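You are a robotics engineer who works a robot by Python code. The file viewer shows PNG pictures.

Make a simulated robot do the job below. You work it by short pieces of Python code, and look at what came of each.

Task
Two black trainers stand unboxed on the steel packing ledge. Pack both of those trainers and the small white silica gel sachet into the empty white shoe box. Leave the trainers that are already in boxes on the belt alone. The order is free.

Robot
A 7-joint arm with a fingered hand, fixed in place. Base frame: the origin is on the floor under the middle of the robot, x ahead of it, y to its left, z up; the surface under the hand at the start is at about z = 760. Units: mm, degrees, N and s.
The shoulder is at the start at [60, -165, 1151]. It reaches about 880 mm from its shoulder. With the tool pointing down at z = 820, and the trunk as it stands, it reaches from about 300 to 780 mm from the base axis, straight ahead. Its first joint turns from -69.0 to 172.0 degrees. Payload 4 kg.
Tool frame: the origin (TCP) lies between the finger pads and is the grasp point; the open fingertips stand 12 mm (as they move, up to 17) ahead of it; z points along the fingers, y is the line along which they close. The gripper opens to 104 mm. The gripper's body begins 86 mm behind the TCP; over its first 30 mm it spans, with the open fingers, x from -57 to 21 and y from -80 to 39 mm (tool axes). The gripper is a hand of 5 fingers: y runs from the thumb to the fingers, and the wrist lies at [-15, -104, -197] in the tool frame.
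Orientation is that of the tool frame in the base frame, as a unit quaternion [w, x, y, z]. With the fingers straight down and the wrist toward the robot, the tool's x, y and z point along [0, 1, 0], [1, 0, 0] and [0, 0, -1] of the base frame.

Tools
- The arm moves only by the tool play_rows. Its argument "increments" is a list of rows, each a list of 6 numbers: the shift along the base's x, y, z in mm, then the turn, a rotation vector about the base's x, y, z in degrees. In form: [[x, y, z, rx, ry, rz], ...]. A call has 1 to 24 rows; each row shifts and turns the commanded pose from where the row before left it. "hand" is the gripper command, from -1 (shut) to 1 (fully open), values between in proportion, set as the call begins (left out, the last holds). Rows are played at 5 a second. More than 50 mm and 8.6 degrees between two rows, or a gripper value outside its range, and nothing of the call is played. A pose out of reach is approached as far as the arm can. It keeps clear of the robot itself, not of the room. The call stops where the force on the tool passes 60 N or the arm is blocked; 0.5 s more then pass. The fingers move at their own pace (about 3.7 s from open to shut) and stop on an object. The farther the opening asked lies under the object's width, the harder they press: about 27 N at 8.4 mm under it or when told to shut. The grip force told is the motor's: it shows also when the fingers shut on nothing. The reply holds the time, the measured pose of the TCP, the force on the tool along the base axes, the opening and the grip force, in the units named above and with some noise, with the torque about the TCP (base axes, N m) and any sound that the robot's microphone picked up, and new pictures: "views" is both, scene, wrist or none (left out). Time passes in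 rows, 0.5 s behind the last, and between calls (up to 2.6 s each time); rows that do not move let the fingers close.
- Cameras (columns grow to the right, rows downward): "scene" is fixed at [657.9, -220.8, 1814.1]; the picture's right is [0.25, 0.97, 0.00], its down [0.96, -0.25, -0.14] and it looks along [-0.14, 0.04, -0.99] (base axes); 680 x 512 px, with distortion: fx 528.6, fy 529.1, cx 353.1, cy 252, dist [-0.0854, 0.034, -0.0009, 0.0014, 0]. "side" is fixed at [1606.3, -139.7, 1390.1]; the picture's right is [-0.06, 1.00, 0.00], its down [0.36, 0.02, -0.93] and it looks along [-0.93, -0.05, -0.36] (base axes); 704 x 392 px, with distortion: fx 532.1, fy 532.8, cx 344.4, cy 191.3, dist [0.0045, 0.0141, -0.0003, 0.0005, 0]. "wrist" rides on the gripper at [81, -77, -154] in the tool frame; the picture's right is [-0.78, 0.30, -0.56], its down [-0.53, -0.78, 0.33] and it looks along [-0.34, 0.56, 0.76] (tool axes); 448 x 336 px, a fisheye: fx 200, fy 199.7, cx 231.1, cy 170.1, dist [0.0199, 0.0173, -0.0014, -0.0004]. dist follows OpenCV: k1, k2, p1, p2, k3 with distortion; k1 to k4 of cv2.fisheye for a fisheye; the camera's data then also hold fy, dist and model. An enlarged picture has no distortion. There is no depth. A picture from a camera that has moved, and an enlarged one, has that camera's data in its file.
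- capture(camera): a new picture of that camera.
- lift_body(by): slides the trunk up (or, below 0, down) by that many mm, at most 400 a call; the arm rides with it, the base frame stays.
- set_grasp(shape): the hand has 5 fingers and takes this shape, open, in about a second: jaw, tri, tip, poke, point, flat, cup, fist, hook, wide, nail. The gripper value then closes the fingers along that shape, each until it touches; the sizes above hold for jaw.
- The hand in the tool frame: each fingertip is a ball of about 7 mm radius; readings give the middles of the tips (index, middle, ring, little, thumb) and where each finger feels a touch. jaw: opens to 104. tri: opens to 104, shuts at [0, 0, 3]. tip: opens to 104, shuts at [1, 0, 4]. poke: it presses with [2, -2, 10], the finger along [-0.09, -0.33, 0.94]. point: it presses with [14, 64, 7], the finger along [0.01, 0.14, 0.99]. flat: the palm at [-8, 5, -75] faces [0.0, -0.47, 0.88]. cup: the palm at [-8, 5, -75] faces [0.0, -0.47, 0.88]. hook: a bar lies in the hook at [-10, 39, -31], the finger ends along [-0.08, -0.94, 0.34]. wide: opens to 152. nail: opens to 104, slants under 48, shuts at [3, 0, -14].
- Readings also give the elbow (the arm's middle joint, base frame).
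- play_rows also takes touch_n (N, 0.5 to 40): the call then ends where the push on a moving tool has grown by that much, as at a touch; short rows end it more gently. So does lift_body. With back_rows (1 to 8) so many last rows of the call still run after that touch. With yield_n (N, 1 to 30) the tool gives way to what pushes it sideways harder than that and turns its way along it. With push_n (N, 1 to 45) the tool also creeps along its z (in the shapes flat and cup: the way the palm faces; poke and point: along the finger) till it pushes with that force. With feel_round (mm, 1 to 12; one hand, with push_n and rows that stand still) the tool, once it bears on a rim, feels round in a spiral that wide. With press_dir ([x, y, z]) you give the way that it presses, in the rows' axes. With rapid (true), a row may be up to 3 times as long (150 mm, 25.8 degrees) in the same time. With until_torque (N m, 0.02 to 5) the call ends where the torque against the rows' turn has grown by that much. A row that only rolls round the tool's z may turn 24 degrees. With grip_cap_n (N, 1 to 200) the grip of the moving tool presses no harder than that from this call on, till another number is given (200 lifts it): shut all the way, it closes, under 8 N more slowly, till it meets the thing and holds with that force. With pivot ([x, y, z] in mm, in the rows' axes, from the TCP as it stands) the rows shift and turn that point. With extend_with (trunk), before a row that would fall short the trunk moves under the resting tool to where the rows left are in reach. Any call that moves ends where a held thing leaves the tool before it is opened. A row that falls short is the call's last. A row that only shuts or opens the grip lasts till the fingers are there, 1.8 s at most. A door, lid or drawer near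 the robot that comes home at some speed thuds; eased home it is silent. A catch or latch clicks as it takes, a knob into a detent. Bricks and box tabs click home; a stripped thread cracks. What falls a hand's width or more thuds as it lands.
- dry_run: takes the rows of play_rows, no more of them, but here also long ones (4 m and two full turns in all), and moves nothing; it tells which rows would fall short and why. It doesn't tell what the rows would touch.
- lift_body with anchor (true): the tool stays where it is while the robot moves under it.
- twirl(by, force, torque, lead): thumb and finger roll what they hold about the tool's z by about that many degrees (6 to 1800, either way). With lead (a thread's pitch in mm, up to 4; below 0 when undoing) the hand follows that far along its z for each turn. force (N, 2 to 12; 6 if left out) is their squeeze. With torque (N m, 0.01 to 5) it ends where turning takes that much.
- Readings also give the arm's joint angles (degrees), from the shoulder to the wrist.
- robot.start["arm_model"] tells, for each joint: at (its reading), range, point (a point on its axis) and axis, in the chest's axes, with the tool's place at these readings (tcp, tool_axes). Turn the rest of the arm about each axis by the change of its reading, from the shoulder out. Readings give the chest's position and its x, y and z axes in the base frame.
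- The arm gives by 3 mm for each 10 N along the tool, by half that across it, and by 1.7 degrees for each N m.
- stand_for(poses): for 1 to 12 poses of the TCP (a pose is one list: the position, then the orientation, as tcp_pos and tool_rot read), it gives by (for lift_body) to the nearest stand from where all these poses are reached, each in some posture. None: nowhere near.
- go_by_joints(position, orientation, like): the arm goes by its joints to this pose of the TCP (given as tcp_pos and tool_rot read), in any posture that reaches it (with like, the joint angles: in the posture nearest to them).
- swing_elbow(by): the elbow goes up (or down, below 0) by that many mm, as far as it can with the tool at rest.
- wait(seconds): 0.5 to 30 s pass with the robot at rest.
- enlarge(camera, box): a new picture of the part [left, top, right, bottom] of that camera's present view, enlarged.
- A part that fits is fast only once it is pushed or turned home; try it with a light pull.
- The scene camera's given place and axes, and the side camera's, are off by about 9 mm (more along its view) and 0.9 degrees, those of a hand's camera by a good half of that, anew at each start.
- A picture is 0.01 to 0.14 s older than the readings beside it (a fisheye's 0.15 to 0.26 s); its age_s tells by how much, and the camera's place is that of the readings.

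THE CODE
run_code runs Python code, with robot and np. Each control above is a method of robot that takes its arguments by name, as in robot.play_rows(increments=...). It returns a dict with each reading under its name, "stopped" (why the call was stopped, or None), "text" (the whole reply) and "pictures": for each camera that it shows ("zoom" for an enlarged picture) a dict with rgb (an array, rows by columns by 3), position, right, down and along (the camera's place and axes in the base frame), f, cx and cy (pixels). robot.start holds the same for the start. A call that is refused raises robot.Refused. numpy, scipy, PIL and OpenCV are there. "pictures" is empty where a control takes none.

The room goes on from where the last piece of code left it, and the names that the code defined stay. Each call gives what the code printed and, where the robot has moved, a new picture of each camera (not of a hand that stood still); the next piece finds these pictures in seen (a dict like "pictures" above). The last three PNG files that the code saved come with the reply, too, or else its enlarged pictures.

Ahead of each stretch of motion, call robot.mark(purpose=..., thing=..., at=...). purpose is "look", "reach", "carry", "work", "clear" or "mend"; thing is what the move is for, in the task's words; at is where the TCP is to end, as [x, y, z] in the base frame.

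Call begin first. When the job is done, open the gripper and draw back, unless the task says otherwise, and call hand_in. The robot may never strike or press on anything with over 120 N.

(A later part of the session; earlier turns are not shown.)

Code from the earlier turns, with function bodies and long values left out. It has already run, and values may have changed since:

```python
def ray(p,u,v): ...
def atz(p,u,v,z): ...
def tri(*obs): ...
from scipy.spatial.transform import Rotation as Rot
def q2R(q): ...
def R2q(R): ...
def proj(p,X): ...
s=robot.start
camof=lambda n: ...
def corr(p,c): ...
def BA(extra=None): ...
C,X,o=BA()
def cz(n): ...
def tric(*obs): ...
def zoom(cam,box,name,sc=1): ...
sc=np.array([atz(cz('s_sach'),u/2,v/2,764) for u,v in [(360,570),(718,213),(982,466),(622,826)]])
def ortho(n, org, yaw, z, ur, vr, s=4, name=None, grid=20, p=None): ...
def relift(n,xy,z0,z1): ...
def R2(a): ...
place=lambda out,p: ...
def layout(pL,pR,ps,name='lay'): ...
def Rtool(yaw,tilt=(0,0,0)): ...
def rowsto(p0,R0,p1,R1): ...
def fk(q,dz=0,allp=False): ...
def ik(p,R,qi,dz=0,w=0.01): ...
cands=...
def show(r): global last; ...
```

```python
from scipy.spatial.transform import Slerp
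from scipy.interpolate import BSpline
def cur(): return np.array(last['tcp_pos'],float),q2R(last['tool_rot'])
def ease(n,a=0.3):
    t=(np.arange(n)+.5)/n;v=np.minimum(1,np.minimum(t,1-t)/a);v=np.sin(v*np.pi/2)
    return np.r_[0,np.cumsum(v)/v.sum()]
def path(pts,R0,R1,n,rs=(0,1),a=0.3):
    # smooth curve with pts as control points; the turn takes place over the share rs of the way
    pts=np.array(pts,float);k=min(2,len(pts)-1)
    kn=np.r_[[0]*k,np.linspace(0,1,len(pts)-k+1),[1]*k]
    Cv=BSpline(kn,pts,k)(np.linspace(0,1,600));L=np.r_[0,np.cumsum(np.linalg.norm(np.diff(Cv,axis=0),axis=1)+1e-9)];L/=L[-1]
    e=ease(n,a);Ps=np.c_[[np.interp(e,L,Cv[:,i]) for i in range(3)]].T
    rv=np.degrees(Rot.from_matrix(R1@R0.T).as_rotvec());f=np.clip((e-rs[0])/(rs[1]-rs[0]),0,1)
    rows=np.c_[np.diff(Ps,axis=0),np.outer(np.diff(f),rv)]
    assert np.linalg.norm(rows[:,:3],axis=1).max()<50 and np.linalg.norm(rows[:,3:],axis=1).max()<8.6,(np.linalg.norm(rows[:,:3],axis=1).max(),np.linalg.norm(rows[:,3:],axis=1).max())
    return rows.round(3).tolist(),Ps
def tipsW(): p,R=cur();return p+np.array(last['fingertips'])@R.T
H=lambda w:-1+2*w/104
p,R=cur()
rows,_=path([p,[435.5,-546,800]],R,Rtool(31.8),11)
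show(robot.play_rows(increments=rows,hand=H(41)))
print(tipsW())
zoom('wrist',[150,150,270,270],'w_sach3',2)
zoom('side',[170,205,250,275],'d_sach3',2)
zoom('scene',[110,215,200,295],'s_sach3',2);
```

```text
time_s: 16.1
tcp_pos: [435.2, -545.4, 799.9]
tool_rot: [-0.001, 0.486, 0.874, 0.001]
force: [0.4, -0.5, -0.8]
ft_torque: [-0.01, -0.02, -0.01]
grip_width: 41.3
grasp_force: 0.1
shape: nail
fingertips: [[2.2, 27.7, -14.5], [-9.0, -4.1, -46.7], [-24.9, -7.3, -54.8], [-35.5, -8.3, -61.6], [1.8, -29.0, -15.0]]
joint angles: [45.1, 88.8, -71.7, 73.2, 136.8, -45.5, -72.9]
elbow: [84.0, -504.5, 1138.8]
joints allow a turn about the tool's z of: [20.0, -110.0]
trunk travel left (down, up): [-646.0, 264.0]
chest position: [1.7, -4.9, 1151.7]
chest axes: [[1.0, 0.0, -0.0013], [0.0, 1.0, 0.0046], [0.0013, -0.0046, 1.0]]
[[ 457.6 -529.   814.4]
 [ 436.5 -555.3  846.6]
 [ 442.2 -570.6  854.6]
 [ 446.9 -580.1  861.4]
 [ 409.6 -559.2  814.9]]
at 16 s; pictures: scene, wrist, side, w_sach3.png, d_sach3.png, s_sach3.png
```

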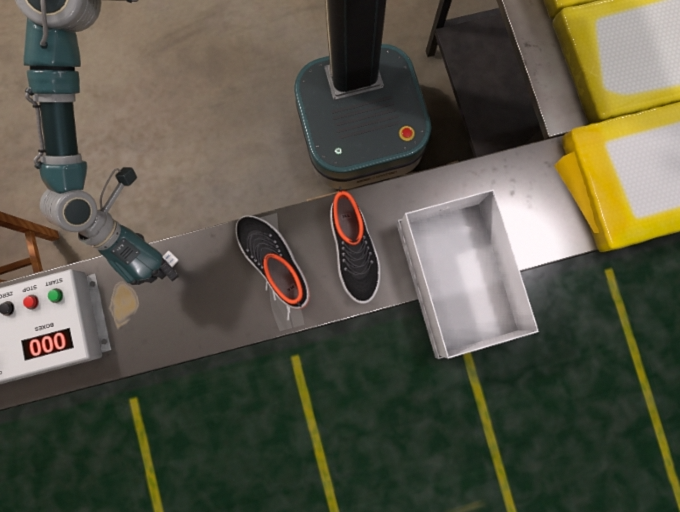

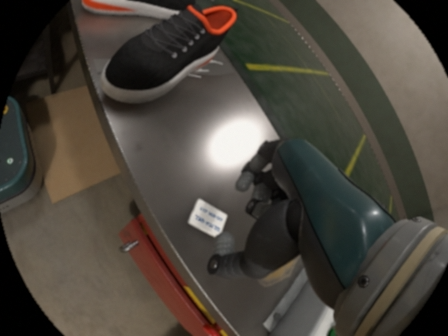

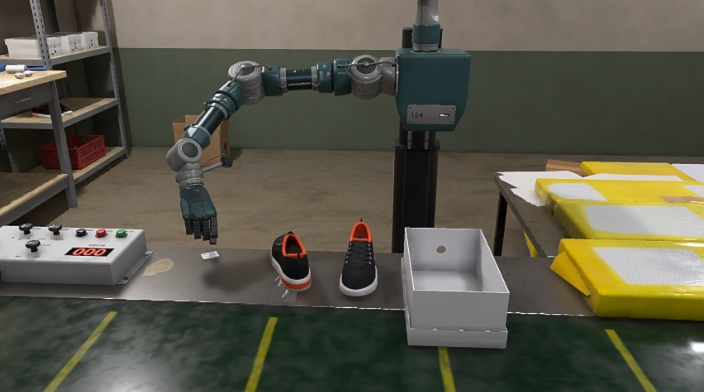

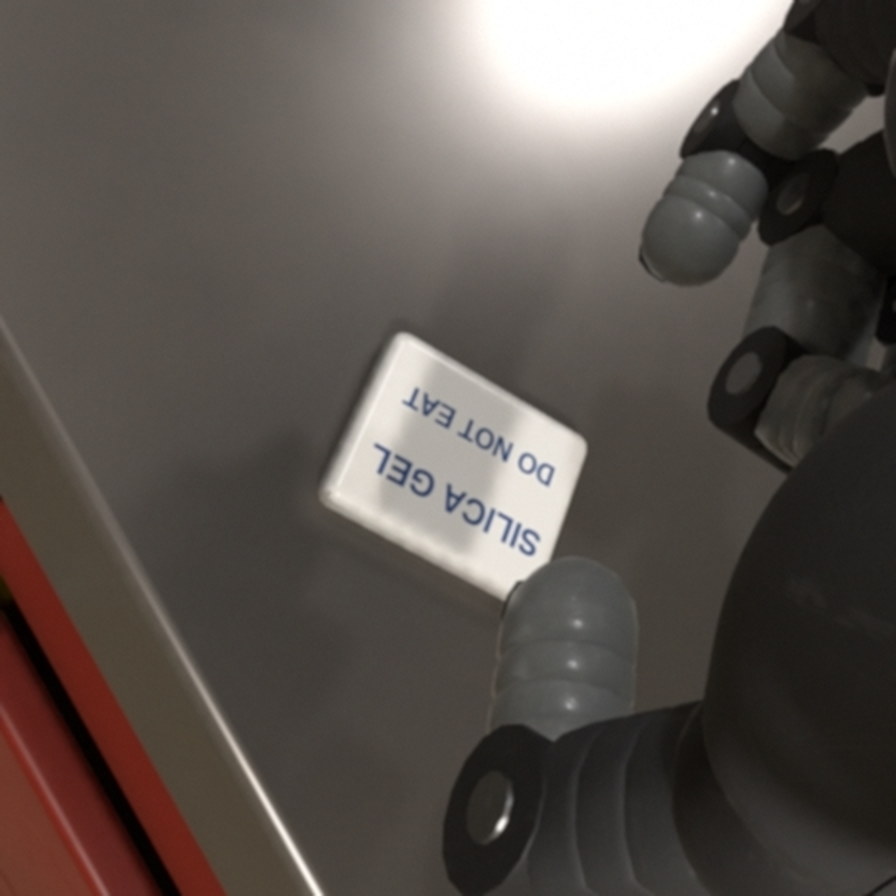

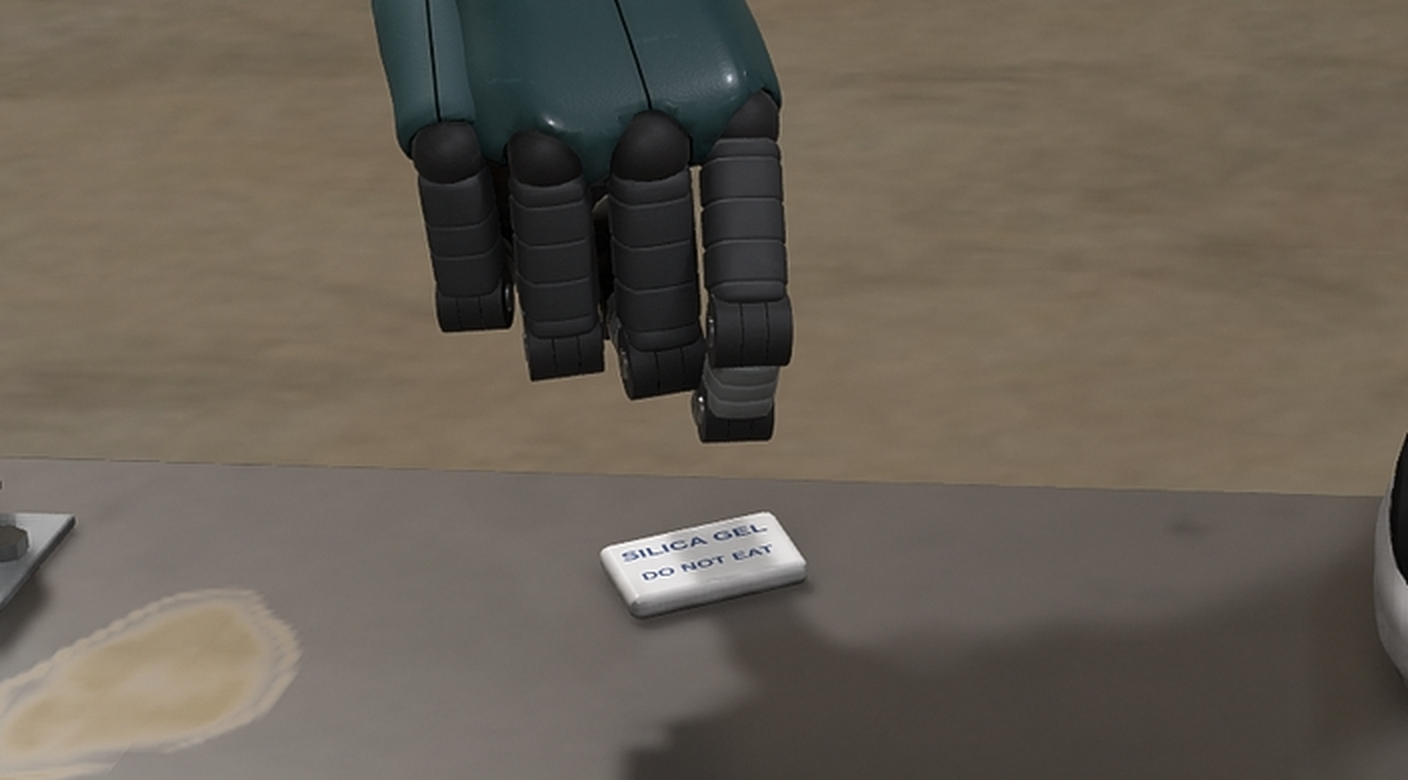

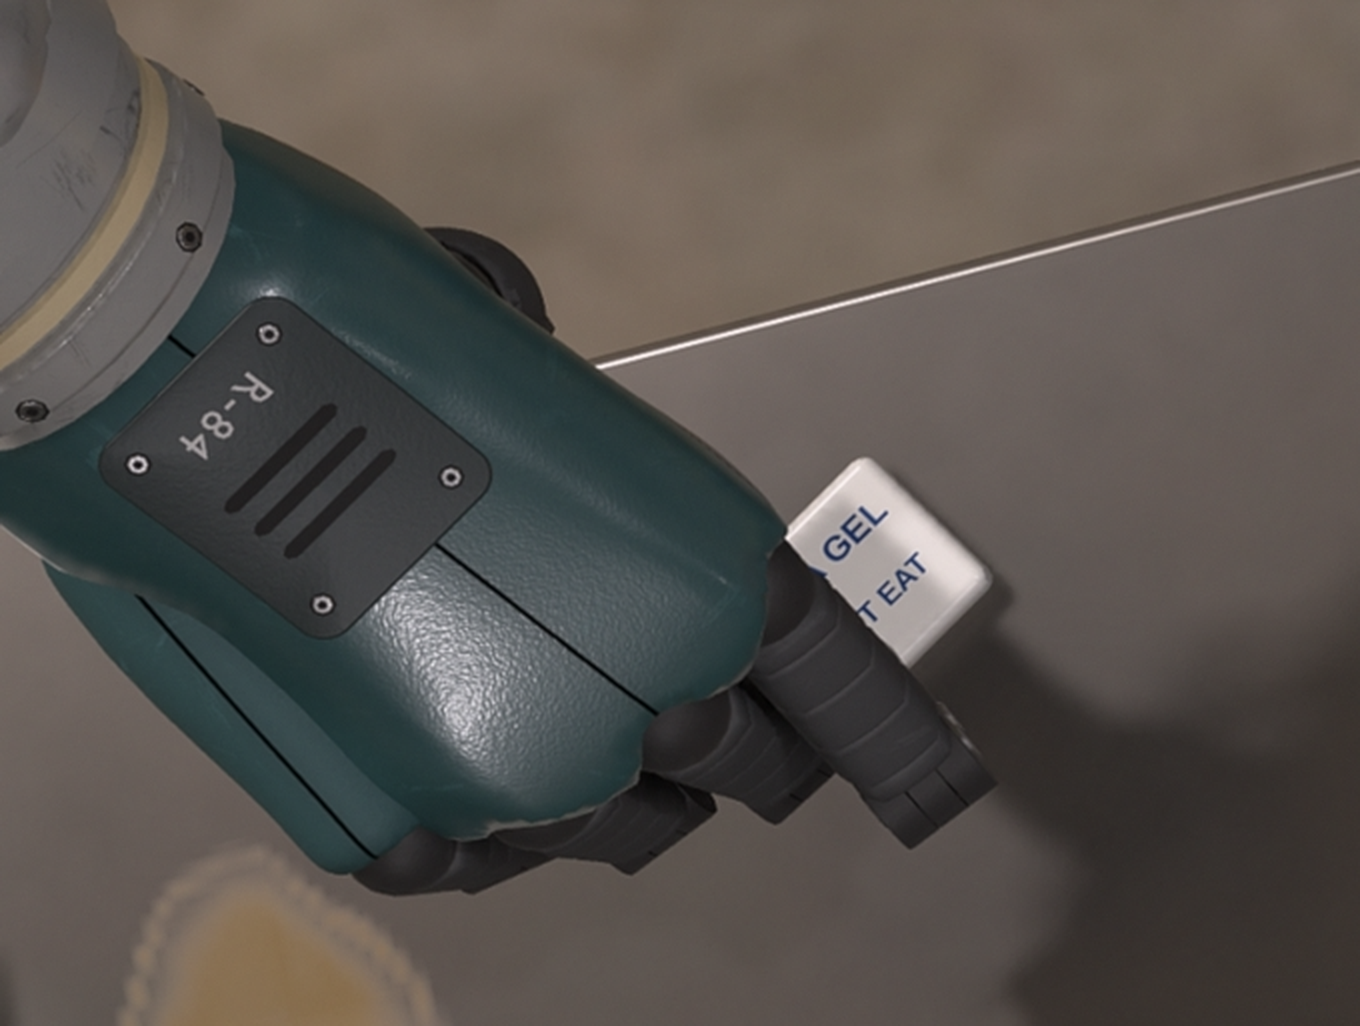

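```python
w=cz('w_sach3')
print(proj(w,tipsW()[[0,4]])*2)
for uv in [(374,445),(549,486),(554,467),(402,404)]: print(atz(w,uv[0]/2,uv[1]/2,768.5))
print(proj(w,np.c_[sc[:,:2],[765]*4])*2)
```

```text
[[679.3 237.1]
 [552.6 629.8]]
[ 423.5 -534.2  768.5]
[ 446.4 -555.6  768.5]
[ 449.  -553.7  768.5]
[ 430.9 -531.4  768.5]
[[526.3 616.8]
 [315.4 504.9]
 [393.8 331.8]
 [585.2 446.2]]
at 16 s; pictures: none, as the robot has not moved
```

```python
p,R=cur()
rows,_=path([[435.5,-546,800],[436.6,-547,757.5]],R,R,6)
show(robot.play_rows(increments=rows))
show(robot.play_rows(increments=[[0]*6]*4,push_n=3))
zoom('wrist',[170,150,290,270],'w_sach4',2)
zoom('side',[170,215,250,275],'d_sach4',2);
```

```text
time_s: 17.7
tcp_pos: [435.5, -548.2, 757.7]
tool_rot: [-0.001, 0.486, 0.874, 0.001]
force: [-0.2, 0.1, -0.7]
ft_torque: [-0.03, 0.03, -0.01]
grip_width: 41.3
grasp_force: 0.0
shape: nail
fingertips: [[2.2, 27.7, -14.5], [-9.0, -4.1, -46.7], [-24.9, -7.3, -54.8], [-35.5, -8.3, -61.6], [1.8, -29.0, -15.0]]
joint angles: [41.6, 84.5, -72.7, 68.1, 141.3, -43.2, -79.1]
elbow: [98.9, -502.2, 1118.1]
joints allow a turn about the tool's z of: [20.0, -60.0]
trunk travel left (down, up): [-646.0, 264.0]
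chest position: [1.7, -4.9, 1151.7]
chest axes: [[1.0, 0.0, -0.0013], [0.0, 1.0, 0.0046], [0.0013, -0.0046, 1.0]]
time_s: 18.8
tcp_pos: [436.0, -547.2, 754.0]
tool_rot: [-0.001, 0.486, 0.874, 0.002]
force: [0.0, -0.9, 1.1]
mean force: [0.25, 0.06, 0.1]
ft_torque: [0.05, -0.04, 0.04]
grip_width: 41.2
grasp_force: 0.1
shape: nail
fingertips: [[2.4, 26.9, -14.3], [-9.0, -4.1, -46.7], [-24.9, -7.3, -54.8], [-35.5, -8.3, -61.6], [1.8, -29.0, -15.0]]
touch: [[5.8, 24.5, -6.9], -, -, -, -]
joint angles: [41.1, 84.2, -72.7, 67.8, 141.9, -42.8, -79.7]
elbow: [101.7, -501.2, 1113.3]
joints allow a turn about the tool's z of: [20.0, -60.0]
trunk travel left (down, up): [-646.0, 264.0]
chest position: [1.6, -4.8, 1151.7]
chest axes: [[1.0, 0.0, -0.0012], [0.0, 1.0, 0.0045], [0.0012, -0.0045, 1.0]]
at 19 s; pictures: scene, wrist, side, w_sach4.png, d_sach4.png
```

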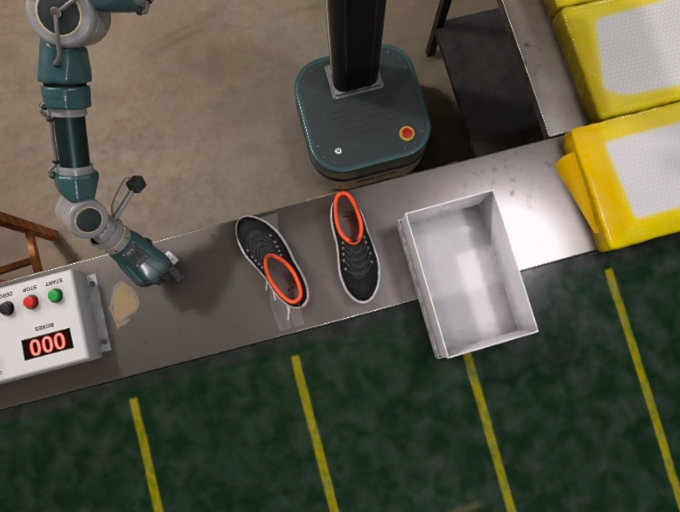

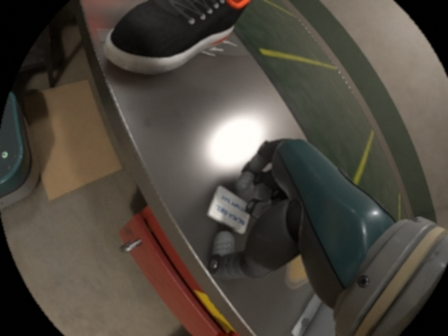

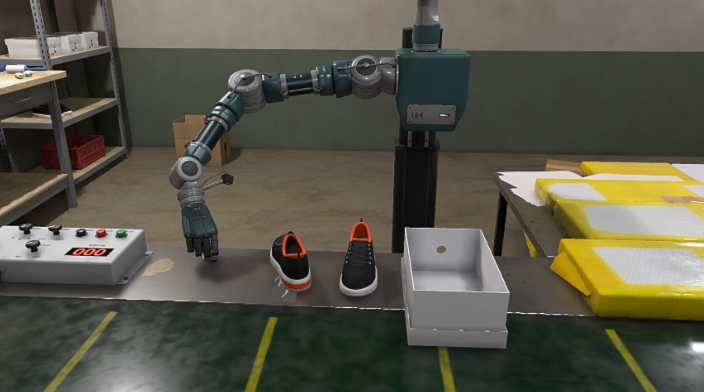

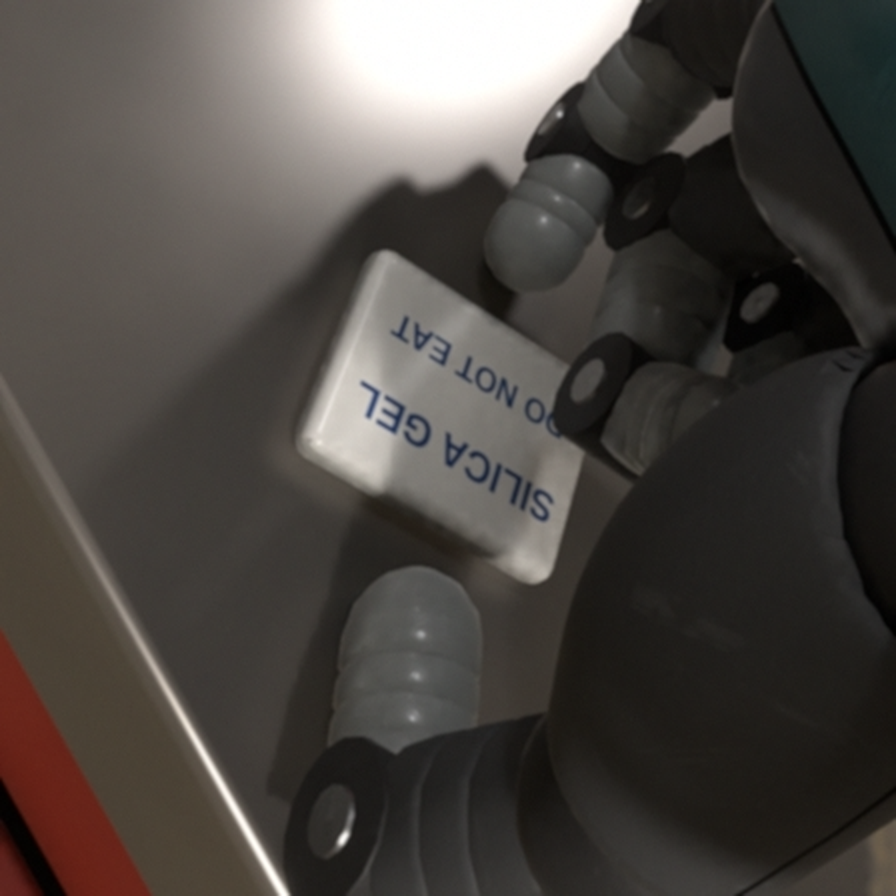

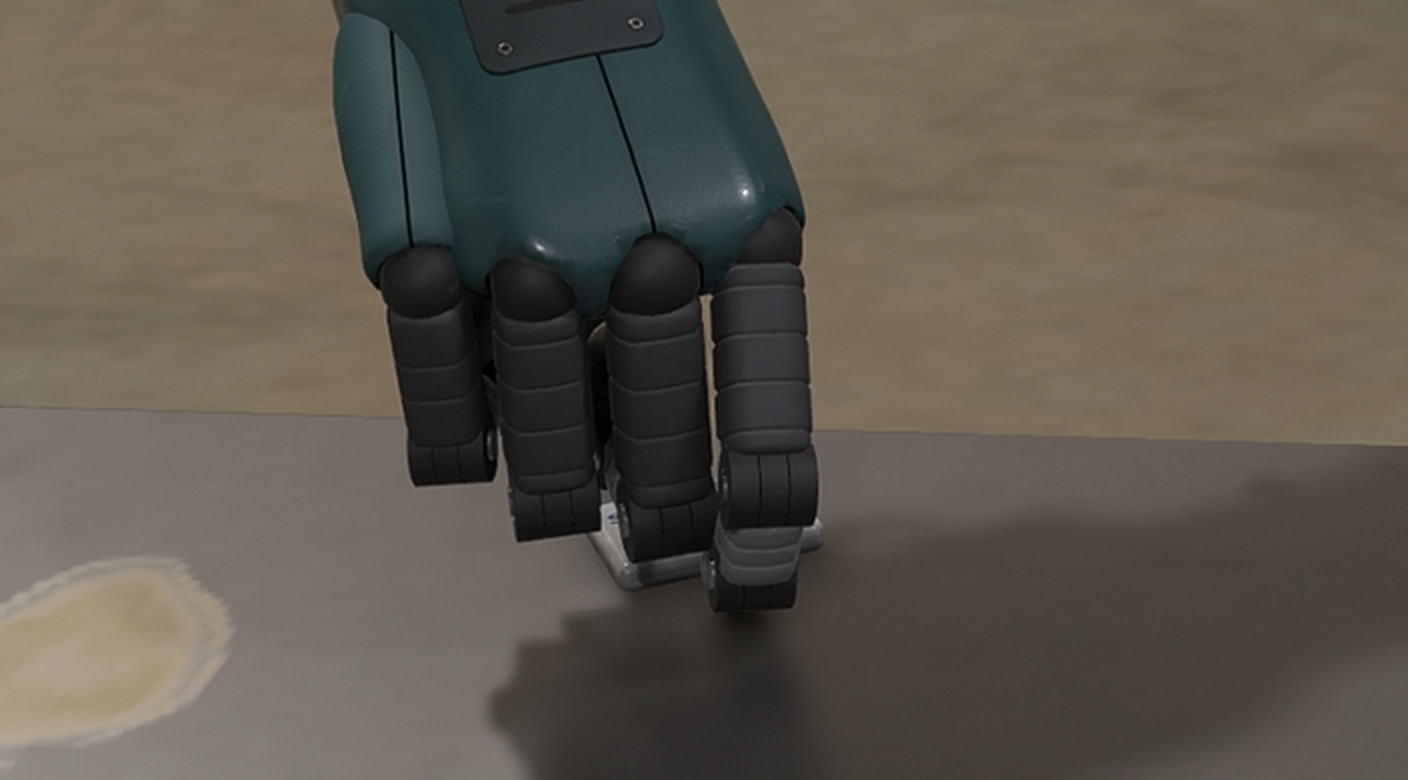

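```python
show(robot.play_rows(increments=[[0]*6]*2,push_n=3))
show(robot.play_rows(increments=[[0]*6]*8,push_n=3,hand=-1,grip_cap_n=5))
if 22<last['grip_width']<34 and last['grasp_force']>2:
    robot.mark(purpose='carry',thing='silica gel sachet',at=[511,26,760])
    show(robot.play_rows(increments=[[0,0,8,0,0,0]]*4))
zoom('wrist',[170,150,290,270],'w_sach5',2)
zoom('side',[170,205,250,275],'d_sach5',2);
```

```text
time_s: 19.4
tcp_pos: [436.2, -547.0, 753.8]
tool_rot: [-0.001, 0.486, 0.874, 0.002]
force: [0.0, 0.5, 2.2]
mean force: [0.1, 0.0, 1.66]
ft_torque: [0.05, -0.04, 0.0]
grip_width: 41.2
grasp_force: 0.2
shape: nail
fingertips: [[1.5, 27.0, -13.3], [-9.0, -4.1, -46.7], [-24.9, -7.3, -54.8], [-35.5, -8.3, -61.6], [1.8, -29.0, -15.0]]
touch: [[5.3, 23.7, -6.8], -, -, -, -]
joint angles: [41.1, 84.1, -72.7, 67.7, 142.0, -42.9, -79.8]
elbow: [103.1, -502.6, 1116.7]
joints allow a turn about the tool's z of: [20.0, -60.0]
trunk travel left (down, up): [-646.0, 264.0]
chest position: [1.5, -4.7, 1151.7]
chest axes: [[1.0, 0.0, -0.0011], [0.0, 1.0, 0.0044], [0.0011, -0.0044, 1.0]]
time_s: 22.0
tcp_pos: [436.2, -548.5, 753.1]
tool_rot: [-0.001, 0.486, 0.874, 0.001]
force: [0.3, -0.6, 3.2]
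mean force: [0.29, -0.13, 2.96]
ft_torque: [0.04, -0.01, 0.0]
grip_width: 24.4
grasp_force: 4.6
shape: nail
fingertips: [[2.7, 18.7, -13.7], [-8.8, -2.9, -57.2], [-25.7, -6.5, -63.8], [-36.8, -6.5, -69.6], [2.3, -21.3, -15.1]]
touch: [[2.0, 13.8, -9.7], -, -, -, [1.1, -15.0, -11.1]]
joint angles: [41.1, 84.0, -72.7, 67.6, 141.9, -42.9, -79.8]
elbow: [103.1, -502.6, 1116.7]
joints allow a turn about the tool's z of: [20.0, -60.0]
trunk travel left (down, up): [-646.0, 264.0]
chest position: [1.4, -4.6, 1151.7]
chest axes: [[1.0, 0.0, -0.001], [0.0, 1.0, 0.0043], [0.001, -0.0043, 1.0]]
time_s: 23.3
tcp_pos: [436.6, -548.6, 783.7]
tool_rot: [-0.001, 0.486, 0.874, 0.001]
force: [-0.1, 0.5, -0.2]
ft_torque: [0.03, 0.0, 0.04]
grip_width: 23.9
grasp_force: 5.1
shape: nail
fingertips: [[2.7, 18.7, -13.7], [-8.8, -2.9, -57.2], [-25.7, -6.5, -63.8], [-36.8, -6.5, -69.6], [2.3, -21.3, -15.1]]
touch: [[1.4, 13.9, -11.0], -, -, -, [0.3, -14.5, -11.0]]
joint angles: [42.8, 87.1, -71.2, 71.0, 138.6, -44.6, -75.5]
elbow: [90.2, -505.6, 1128.9]
joints allow a turn about the tool's z of: [20.0, -80.0]
trunk travel left (down, up): [-646.0, 264.0]
chest position: [1.7, -4.9, 1151.7]
chest axes: [[1.0, 0.0, -0.0013], [0.0, 1.0, 0.0046], [0.0013, -0.0046, 1.0]]
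at 23 s; pictures: scene, wrist, side, w_sach5.png, d_sach5.png
```

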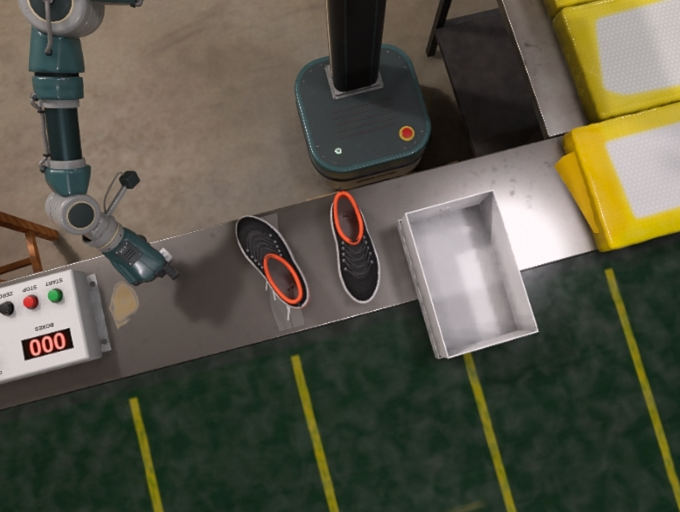

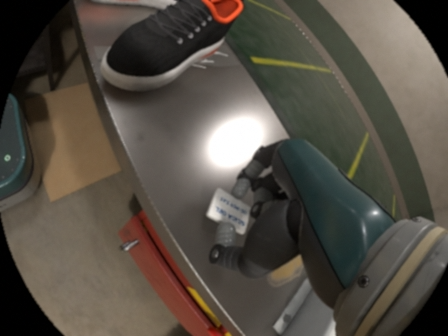

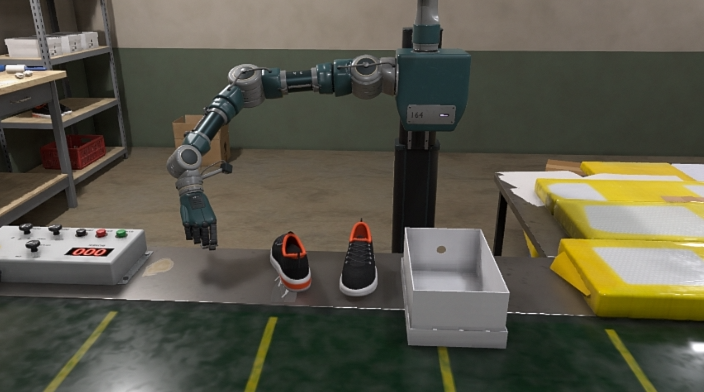

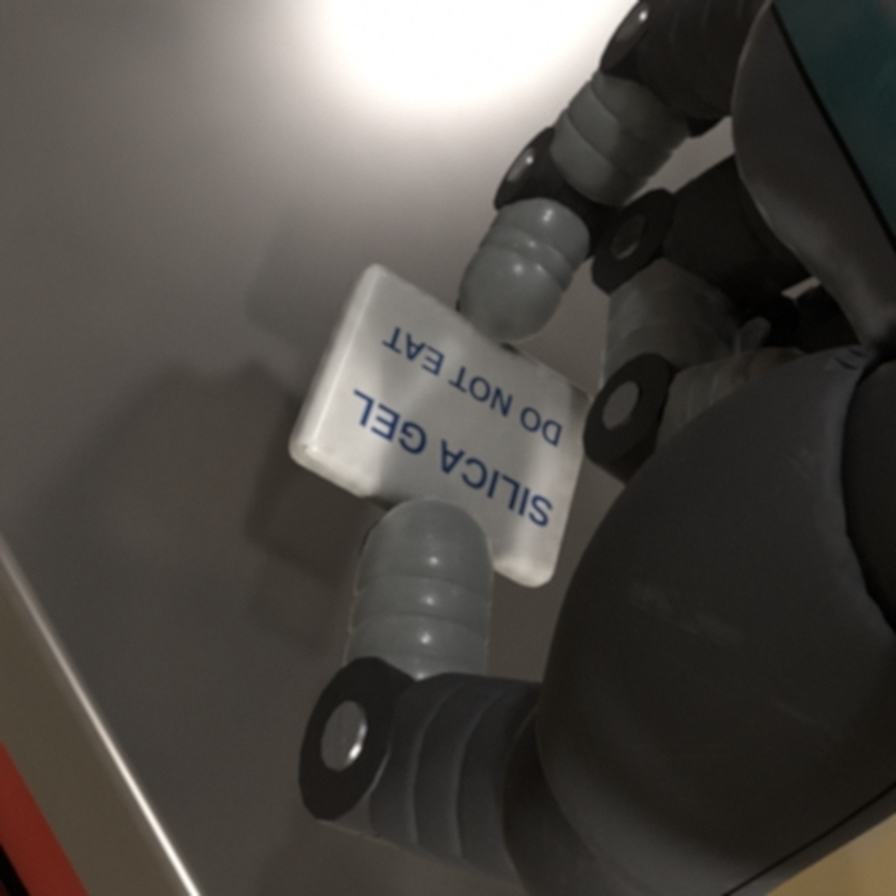

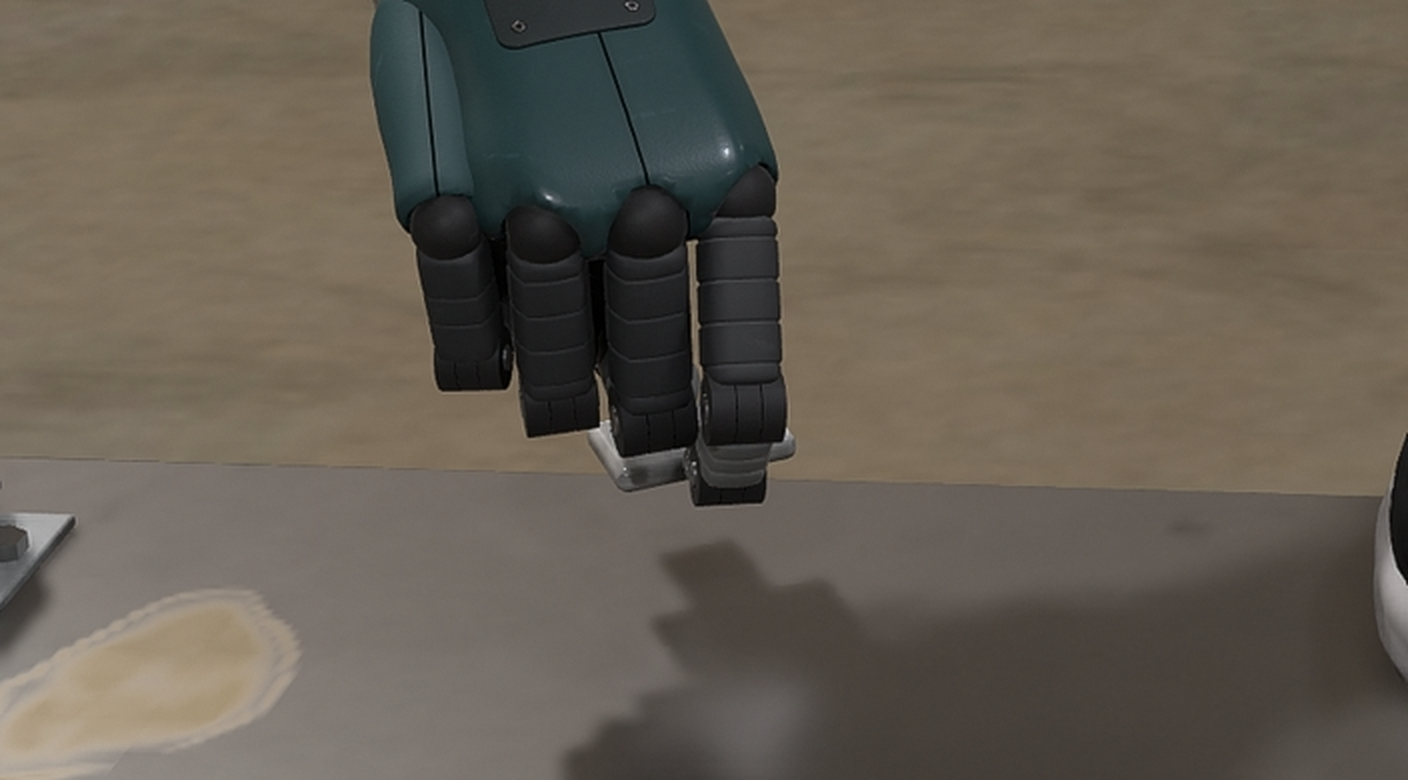

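```python
p,R=cur()
Rs=Rtool(90,(0,7,0))
rows,Ps=path([p,[440,-548,935],[517,28,945],[517,28,885]],R,Rs,22,rs=(0.08,0.9),a=0.25)
print(Ps)
d=robot.dry_run(increments=rows+[[-5,0,-128,0,0,0]]);print(d['text'])
if d['text'].startswith('every'):
    show(robot.play_rows(increments=rows))
    zoom('side',[350,120,530,310],'d_6',2)
    zoom('scene',[370,130,560,375],'s_6',2)
    zoom('wrist',[100,90,330,320],'w_6',2)
```

```text
[[ 436.6 -548.6  783.7]
 [ 436.7 -548.5  789. ]
 [ 437.3 -547.   804.6]
 [ 438.6 -541.1  828.3]
 [ 441.2 -526.4  856.1]
 [ 445.  -501.6  881.8]
 [ 449.7 -470.1  901.6]
 [ 454.6 -435.6  915.7]
 [ 459.6 -399.7  925.5]
 [ 464.6 -363.1  932.2]
 [ 469.6 -326.1  936.6]
 [ 474.6 -289.   939.1]
 [ 479.6 -251.8  940.1]
 [ 484.6 -214.5  940.4]
 [ 489.6 -177.3  940. ]
 [ 494.5 -140.1  938.7]
 [ 499.5 -102.9  936.4]
 [ 504.4  -65.9  932.3]
 [ 509.1  -30.8  925.9]
 [ 513.1   -0.9  916.5]
 [ 515.9   19.6  903.6]
 [ 516.9   27.4  890.3]
 [ 517.    28.   885. ]]
every row is in reach
fingertips at the last pose, as now bent (base frame): [[510.0, 47.0, 771.0], [527.0, 25.0, 812.0], [544.0, 22.0, 817.0], [557.0, 22.0, 821.0], [511.0, 7.0, 772.0]]
time_s: 28.2
tcp_pos: [516.3, 28.3, 884.9]
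tool_rot: [-0.058, 0.0, 0.998, 0.001]
force: [0.7, 0.2, 0.5]
ft_torque: [-0.02, -0.03, 0.01]
grip_width: 24.0
grasp_force: 5.0
shape: nail
fingertips: [[1.8, 18.1, -13.6], [-8.8, -2.9, -57.2], [-25.7, -6.5, -63.8], [-36.8, -6.5, -69.6], [3.7, -20.9, -15.2]]
touch: [[1.5, 13.7, -11.1], -, -, -, [1.7, -14.7, -9.8]]
joint angles: [66.6, 29.1, -67.3, 87.5, 96.2, -73.3, -37.1]
elbow: [344.3, -311.6, 1037.7]
joints allow a turn about the tool's z of: [200.0, -130.0]
trunk travel left (down, up): [-646.0, 264.0]
chest position: [3.5, -1.6, 1151.1]
chest axes: [[1.0, 0.0, -0.003], [0.0, 1.0, 0.0019], [0.003, -0.0019, 1.0]]
at 28 s; pictures: scene, wrist, side, d_6.png, s_6.png, w_6.png
```

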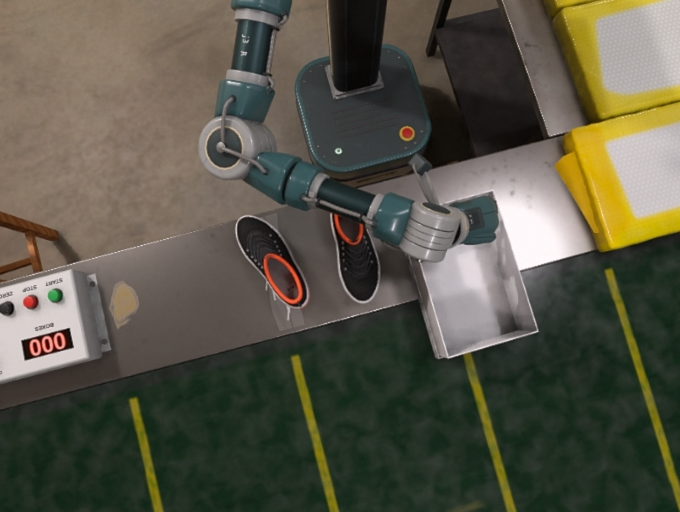

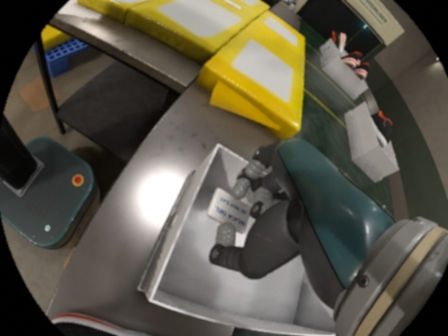

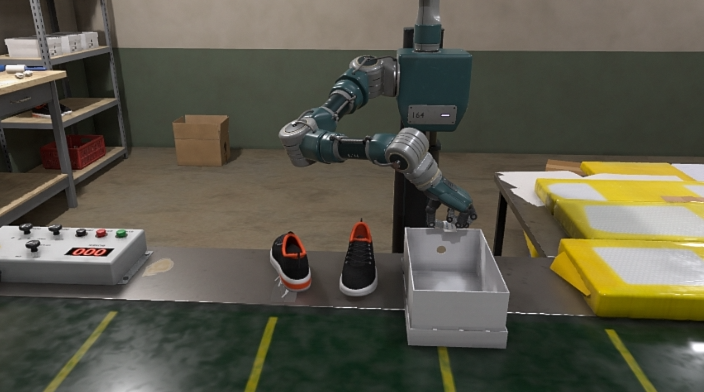

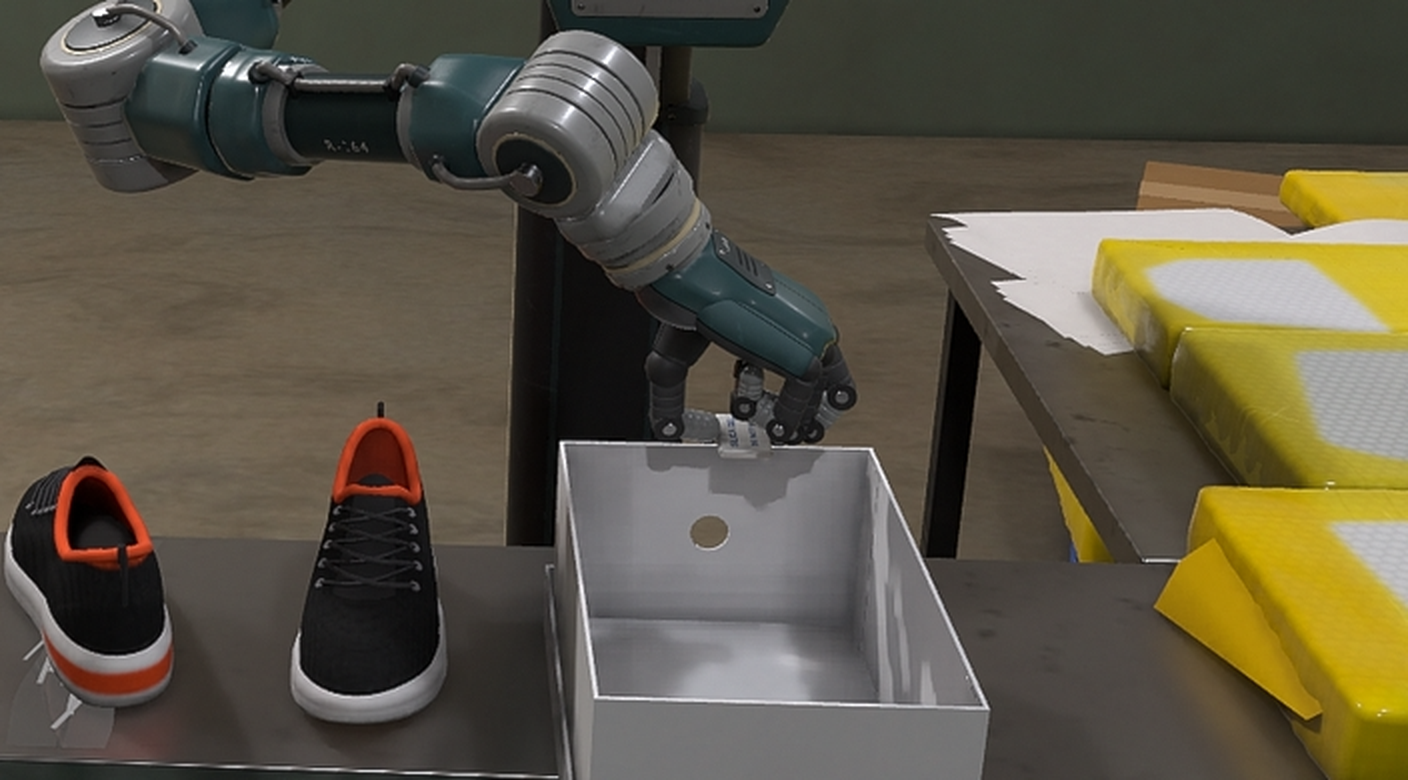

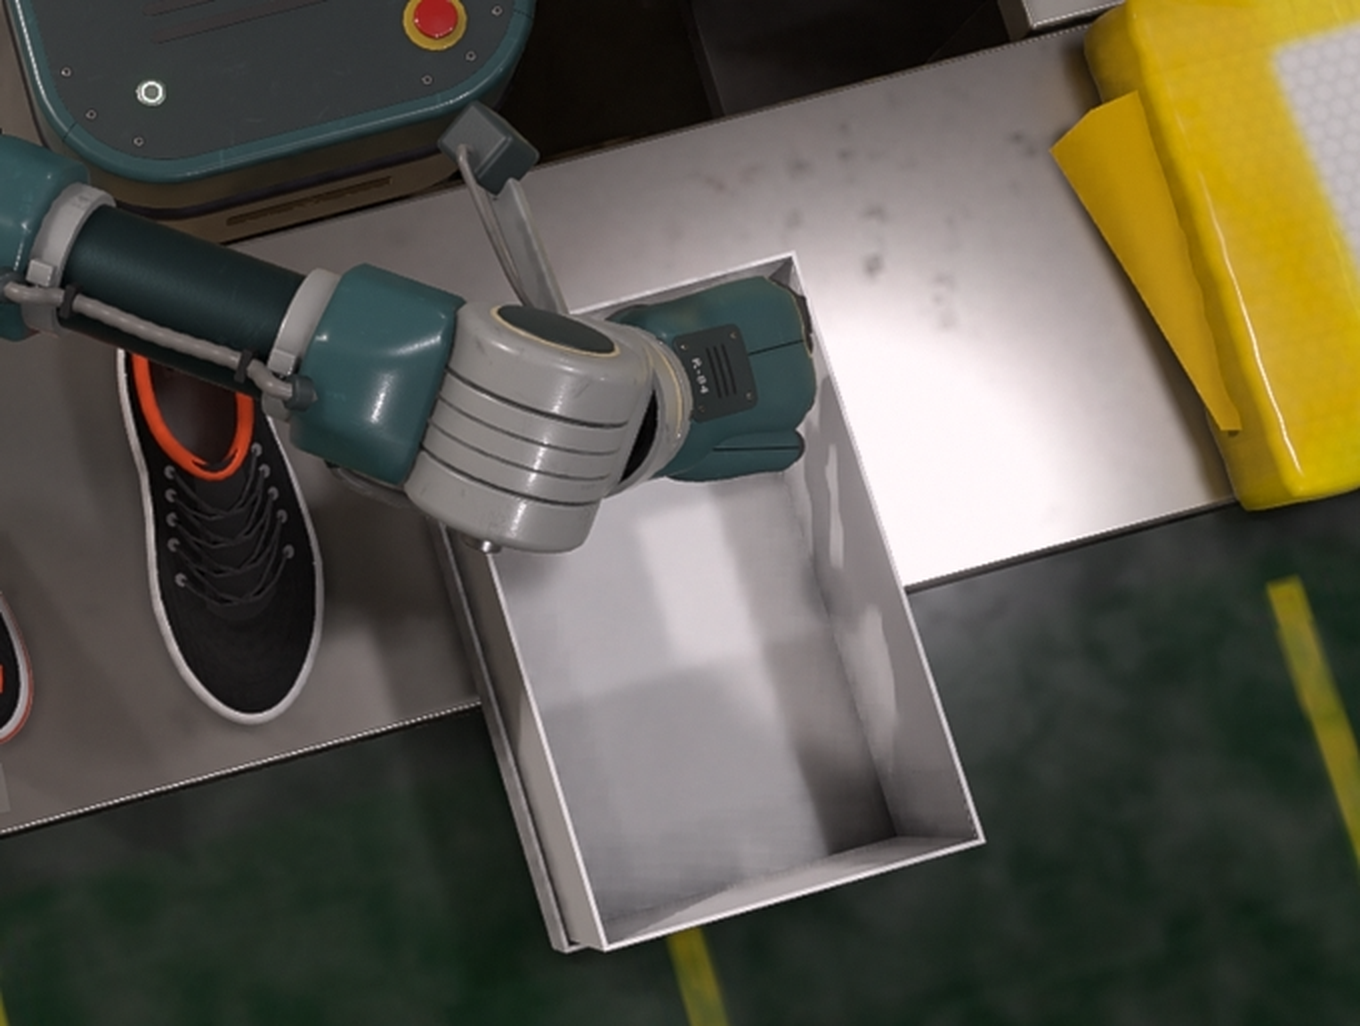

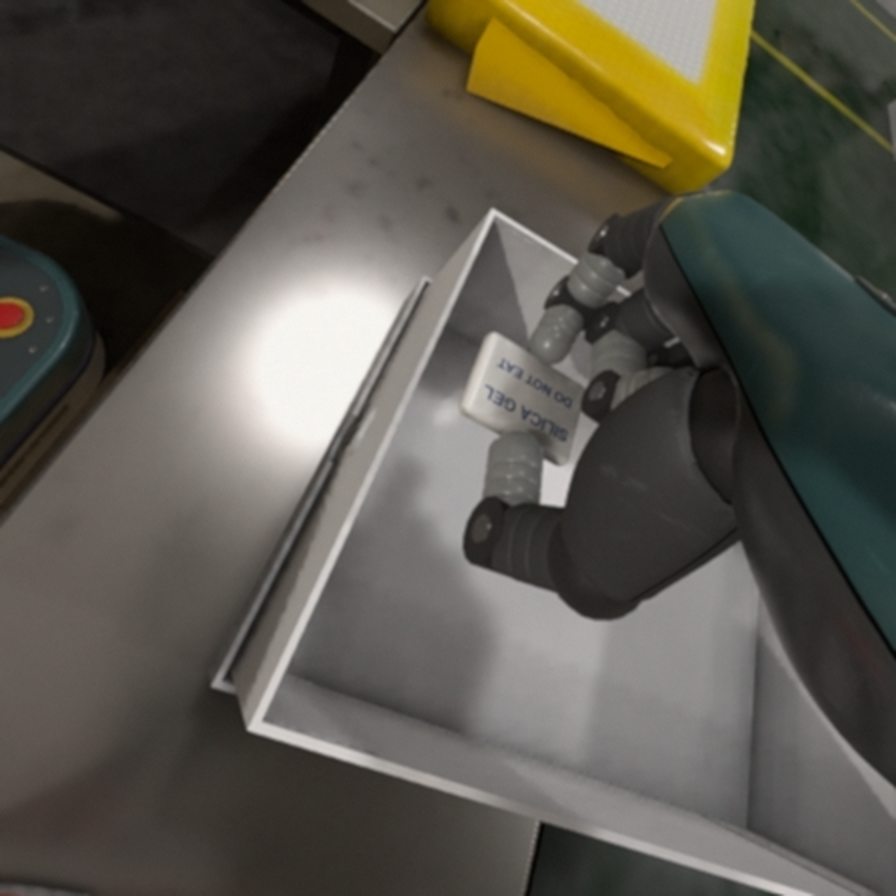

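```python
def atx(p,u,v,x):
    o,d=ray(p,u,v); return o+d*(x-o[0])/d[0]
def aty(p,u,v,y):
    o,d=ray(p,u,v); return o+d*(y-o[1])/d[1]
d6=cz('d_6')
print('floor',atx(d6,600/2,617/2,485),atx(cz('d_box'),300,158,484.5),atx(cz('d_R'),600,257,485))
print('thumb',atx(d6,646/2,365/2,515),'idx',atx(d6,858/2,397/2,515),'wrist',atx(d6,610/2,282/2,545),atx(d6,555/2,222/2,550))
w=cz('w_6')
print(atz(w,492/2,210/2,875.6),atz(w,250/2,731/2,875.6))
p,R=cur();print(p+R@[22,0,-8],p+R@[2.5,-.5,-12],proj(w,[p+R@[22,-15,-12],p+R@[22,14,-12]])*2)
```

```text
floor [485.  -41.7 767. ] [484.5  17.2 767. ] [485.    2.1 766.4]
thumb [515.  -26.9 935.8] idx [515.   85.7 919.8] wrist [545.  -50.8 993.6] [ 550.   -80.1 1027.1]
[483.2 102.4 875.6] [485.4 -69.3 875.6]
[495.4  28.3 895.4] [515.2  27.8 897.1] [[458.5 409.5]
 [492.7 326.7]]
at 28 s; pictures: none, as the robot has not moved
```

```python
p,R=cur()
rows,_=path([p,[513,26,800],[510.5,26,767]],R,R,9)
show(robot.play_rows(increments=rows))
if not last['stopped']:
    show(robot.play_rows(increments=[[0,0,-(last['tcp_pos'][2]-760.3)/2,0,0,0]]*2,touch_n=2))
    robot.mark(purpose='clear',thing='silica gel sachet',at=[520,22,900])
    show(robot.play_rows(increments=[[0]*6],hand=H(38)))
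zoom('wrist',[130,110,310,290],'w_7',2)
zoom('side',[350,170,530,350],'d_7',2);
```

```text
time_s: 30.3
tcp_pos: [511.8, 26.9, 768.0]
tool_rot: [-0.058, 0.0, 0.998, 0.001]
force: [0.6, 0.2, -0.4]
ft_torque: [0.02, -0.02, 0.03]
grip_width: 23.6
grasp_force: 5.1
shape: nail
fingertips: [[1.8, 18.1, -13.6], [-8.8, -2.9, -57.2], [-25.7, -6.5, -63.8], [-36.8, -6.5, -69.6], [3.7, -20.9, -15.2]]
touch: [[1.5, 13.2, -10.7], -, -, -, [2.6, -15.4, -10.1]]
joint angles: [57.5, 27.4, -72.0, 80.3, 92.6, -64.1, -46.8]
elbow: [323.9, -305.3, 989.5]
joints allow a turn about the tool's z of: [200.0, -120.0]
trunk travel left (down, up): [-646.0, 264.0]
chest position: [3.5, -1.6, 1151.5]
chest axes: [[1.0, 0.0, -0.0029], [0.0, 1.0, 0.0019], [0.0029, -0.0019, 1.0]]
time_s: 31.5
tcp_pos: [512.5, 26.2, 761.2]
tool_rot: [-0.058, 0.0, 0.998, 0.0]
force: [0.7, -0.7, 0.7]
ft_torque: [0.0, -0.03, 0.05]
grip_width: 24.0
grasp_force: 4.7
shape: nail
fingertips: [[1.8, 18.1, -13.6], [-8.8, -2.9, -57.2], [-25.7, -6.5, -63.8], [-36.8, -6.5, -69.6], [2.3, -21.8, -15.1]]
touch: [[0.5, 13.6, -10.6], -, -, -, [0.2, -14.4, -11.1]]
joint angles: [57.0, 27.2, -72.0, 79.7, 92.3, -63.8, -47.5]
elbow: [323.4, -304.4, 988.5]
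joints allow a turn about the tool's z of: [210.0, -120.0]
trunk travel left (down, up): [-647.0, 263.0]
chest position: [3.3, -1.5, 1151.5]
chest axes: [[1.0, 0.0, -0.0028], [0.0, 1.0, 0.0018], [0.0028, -0.0018, 1.0]]
stopped in row 2: the force on the tool changed by as much as was asked; the commanded pose now lies on the row's line, as far along as the tool got
time_s: 33.7
tcp_pos: [511.5, 25.8, 760.6]
tool_rot: [-0.058, 0.0, 0.998, 0.001]
force: [-0.7, -0.5, 1.1]
mean force: [0.21, 0.22, 0.98]
ft_torque: [-0.01, -0.01, 0.01]
grip_width: 38.8
grasp_force: 3.1
shape: nail
fingertips: [[1.7, 25.3, -14.2], [-9.4, -3.1, -47.7], [-25.2, -7.2, -56.7], [-36.9, -8.0, -61.9], [2.1, -28.1, -15.4]]
touch: [-, -, -, -, [-2.2, -26.6, -7.2]]
joint angles: [56.9, 27.3, -72.0, 79.8, 92.4, -63.8, -47.5]
elbow: [325.7, -303.8, 987.2]
joints allow a turn about the tool's z of: [210.0, -120.0]
trunk travel left (down, up): [-647.0, 263.0]
chest position: [3.2, -1.6, 1151.5]
chest axes: [[1.0, 0.0, -0.0027], [0.0, 1.0, 0.0019], [0.0027, -0.0019, 1.0]]
at 34 s; pictures: scene, wrist, side, w_7.png, d_7.png
```

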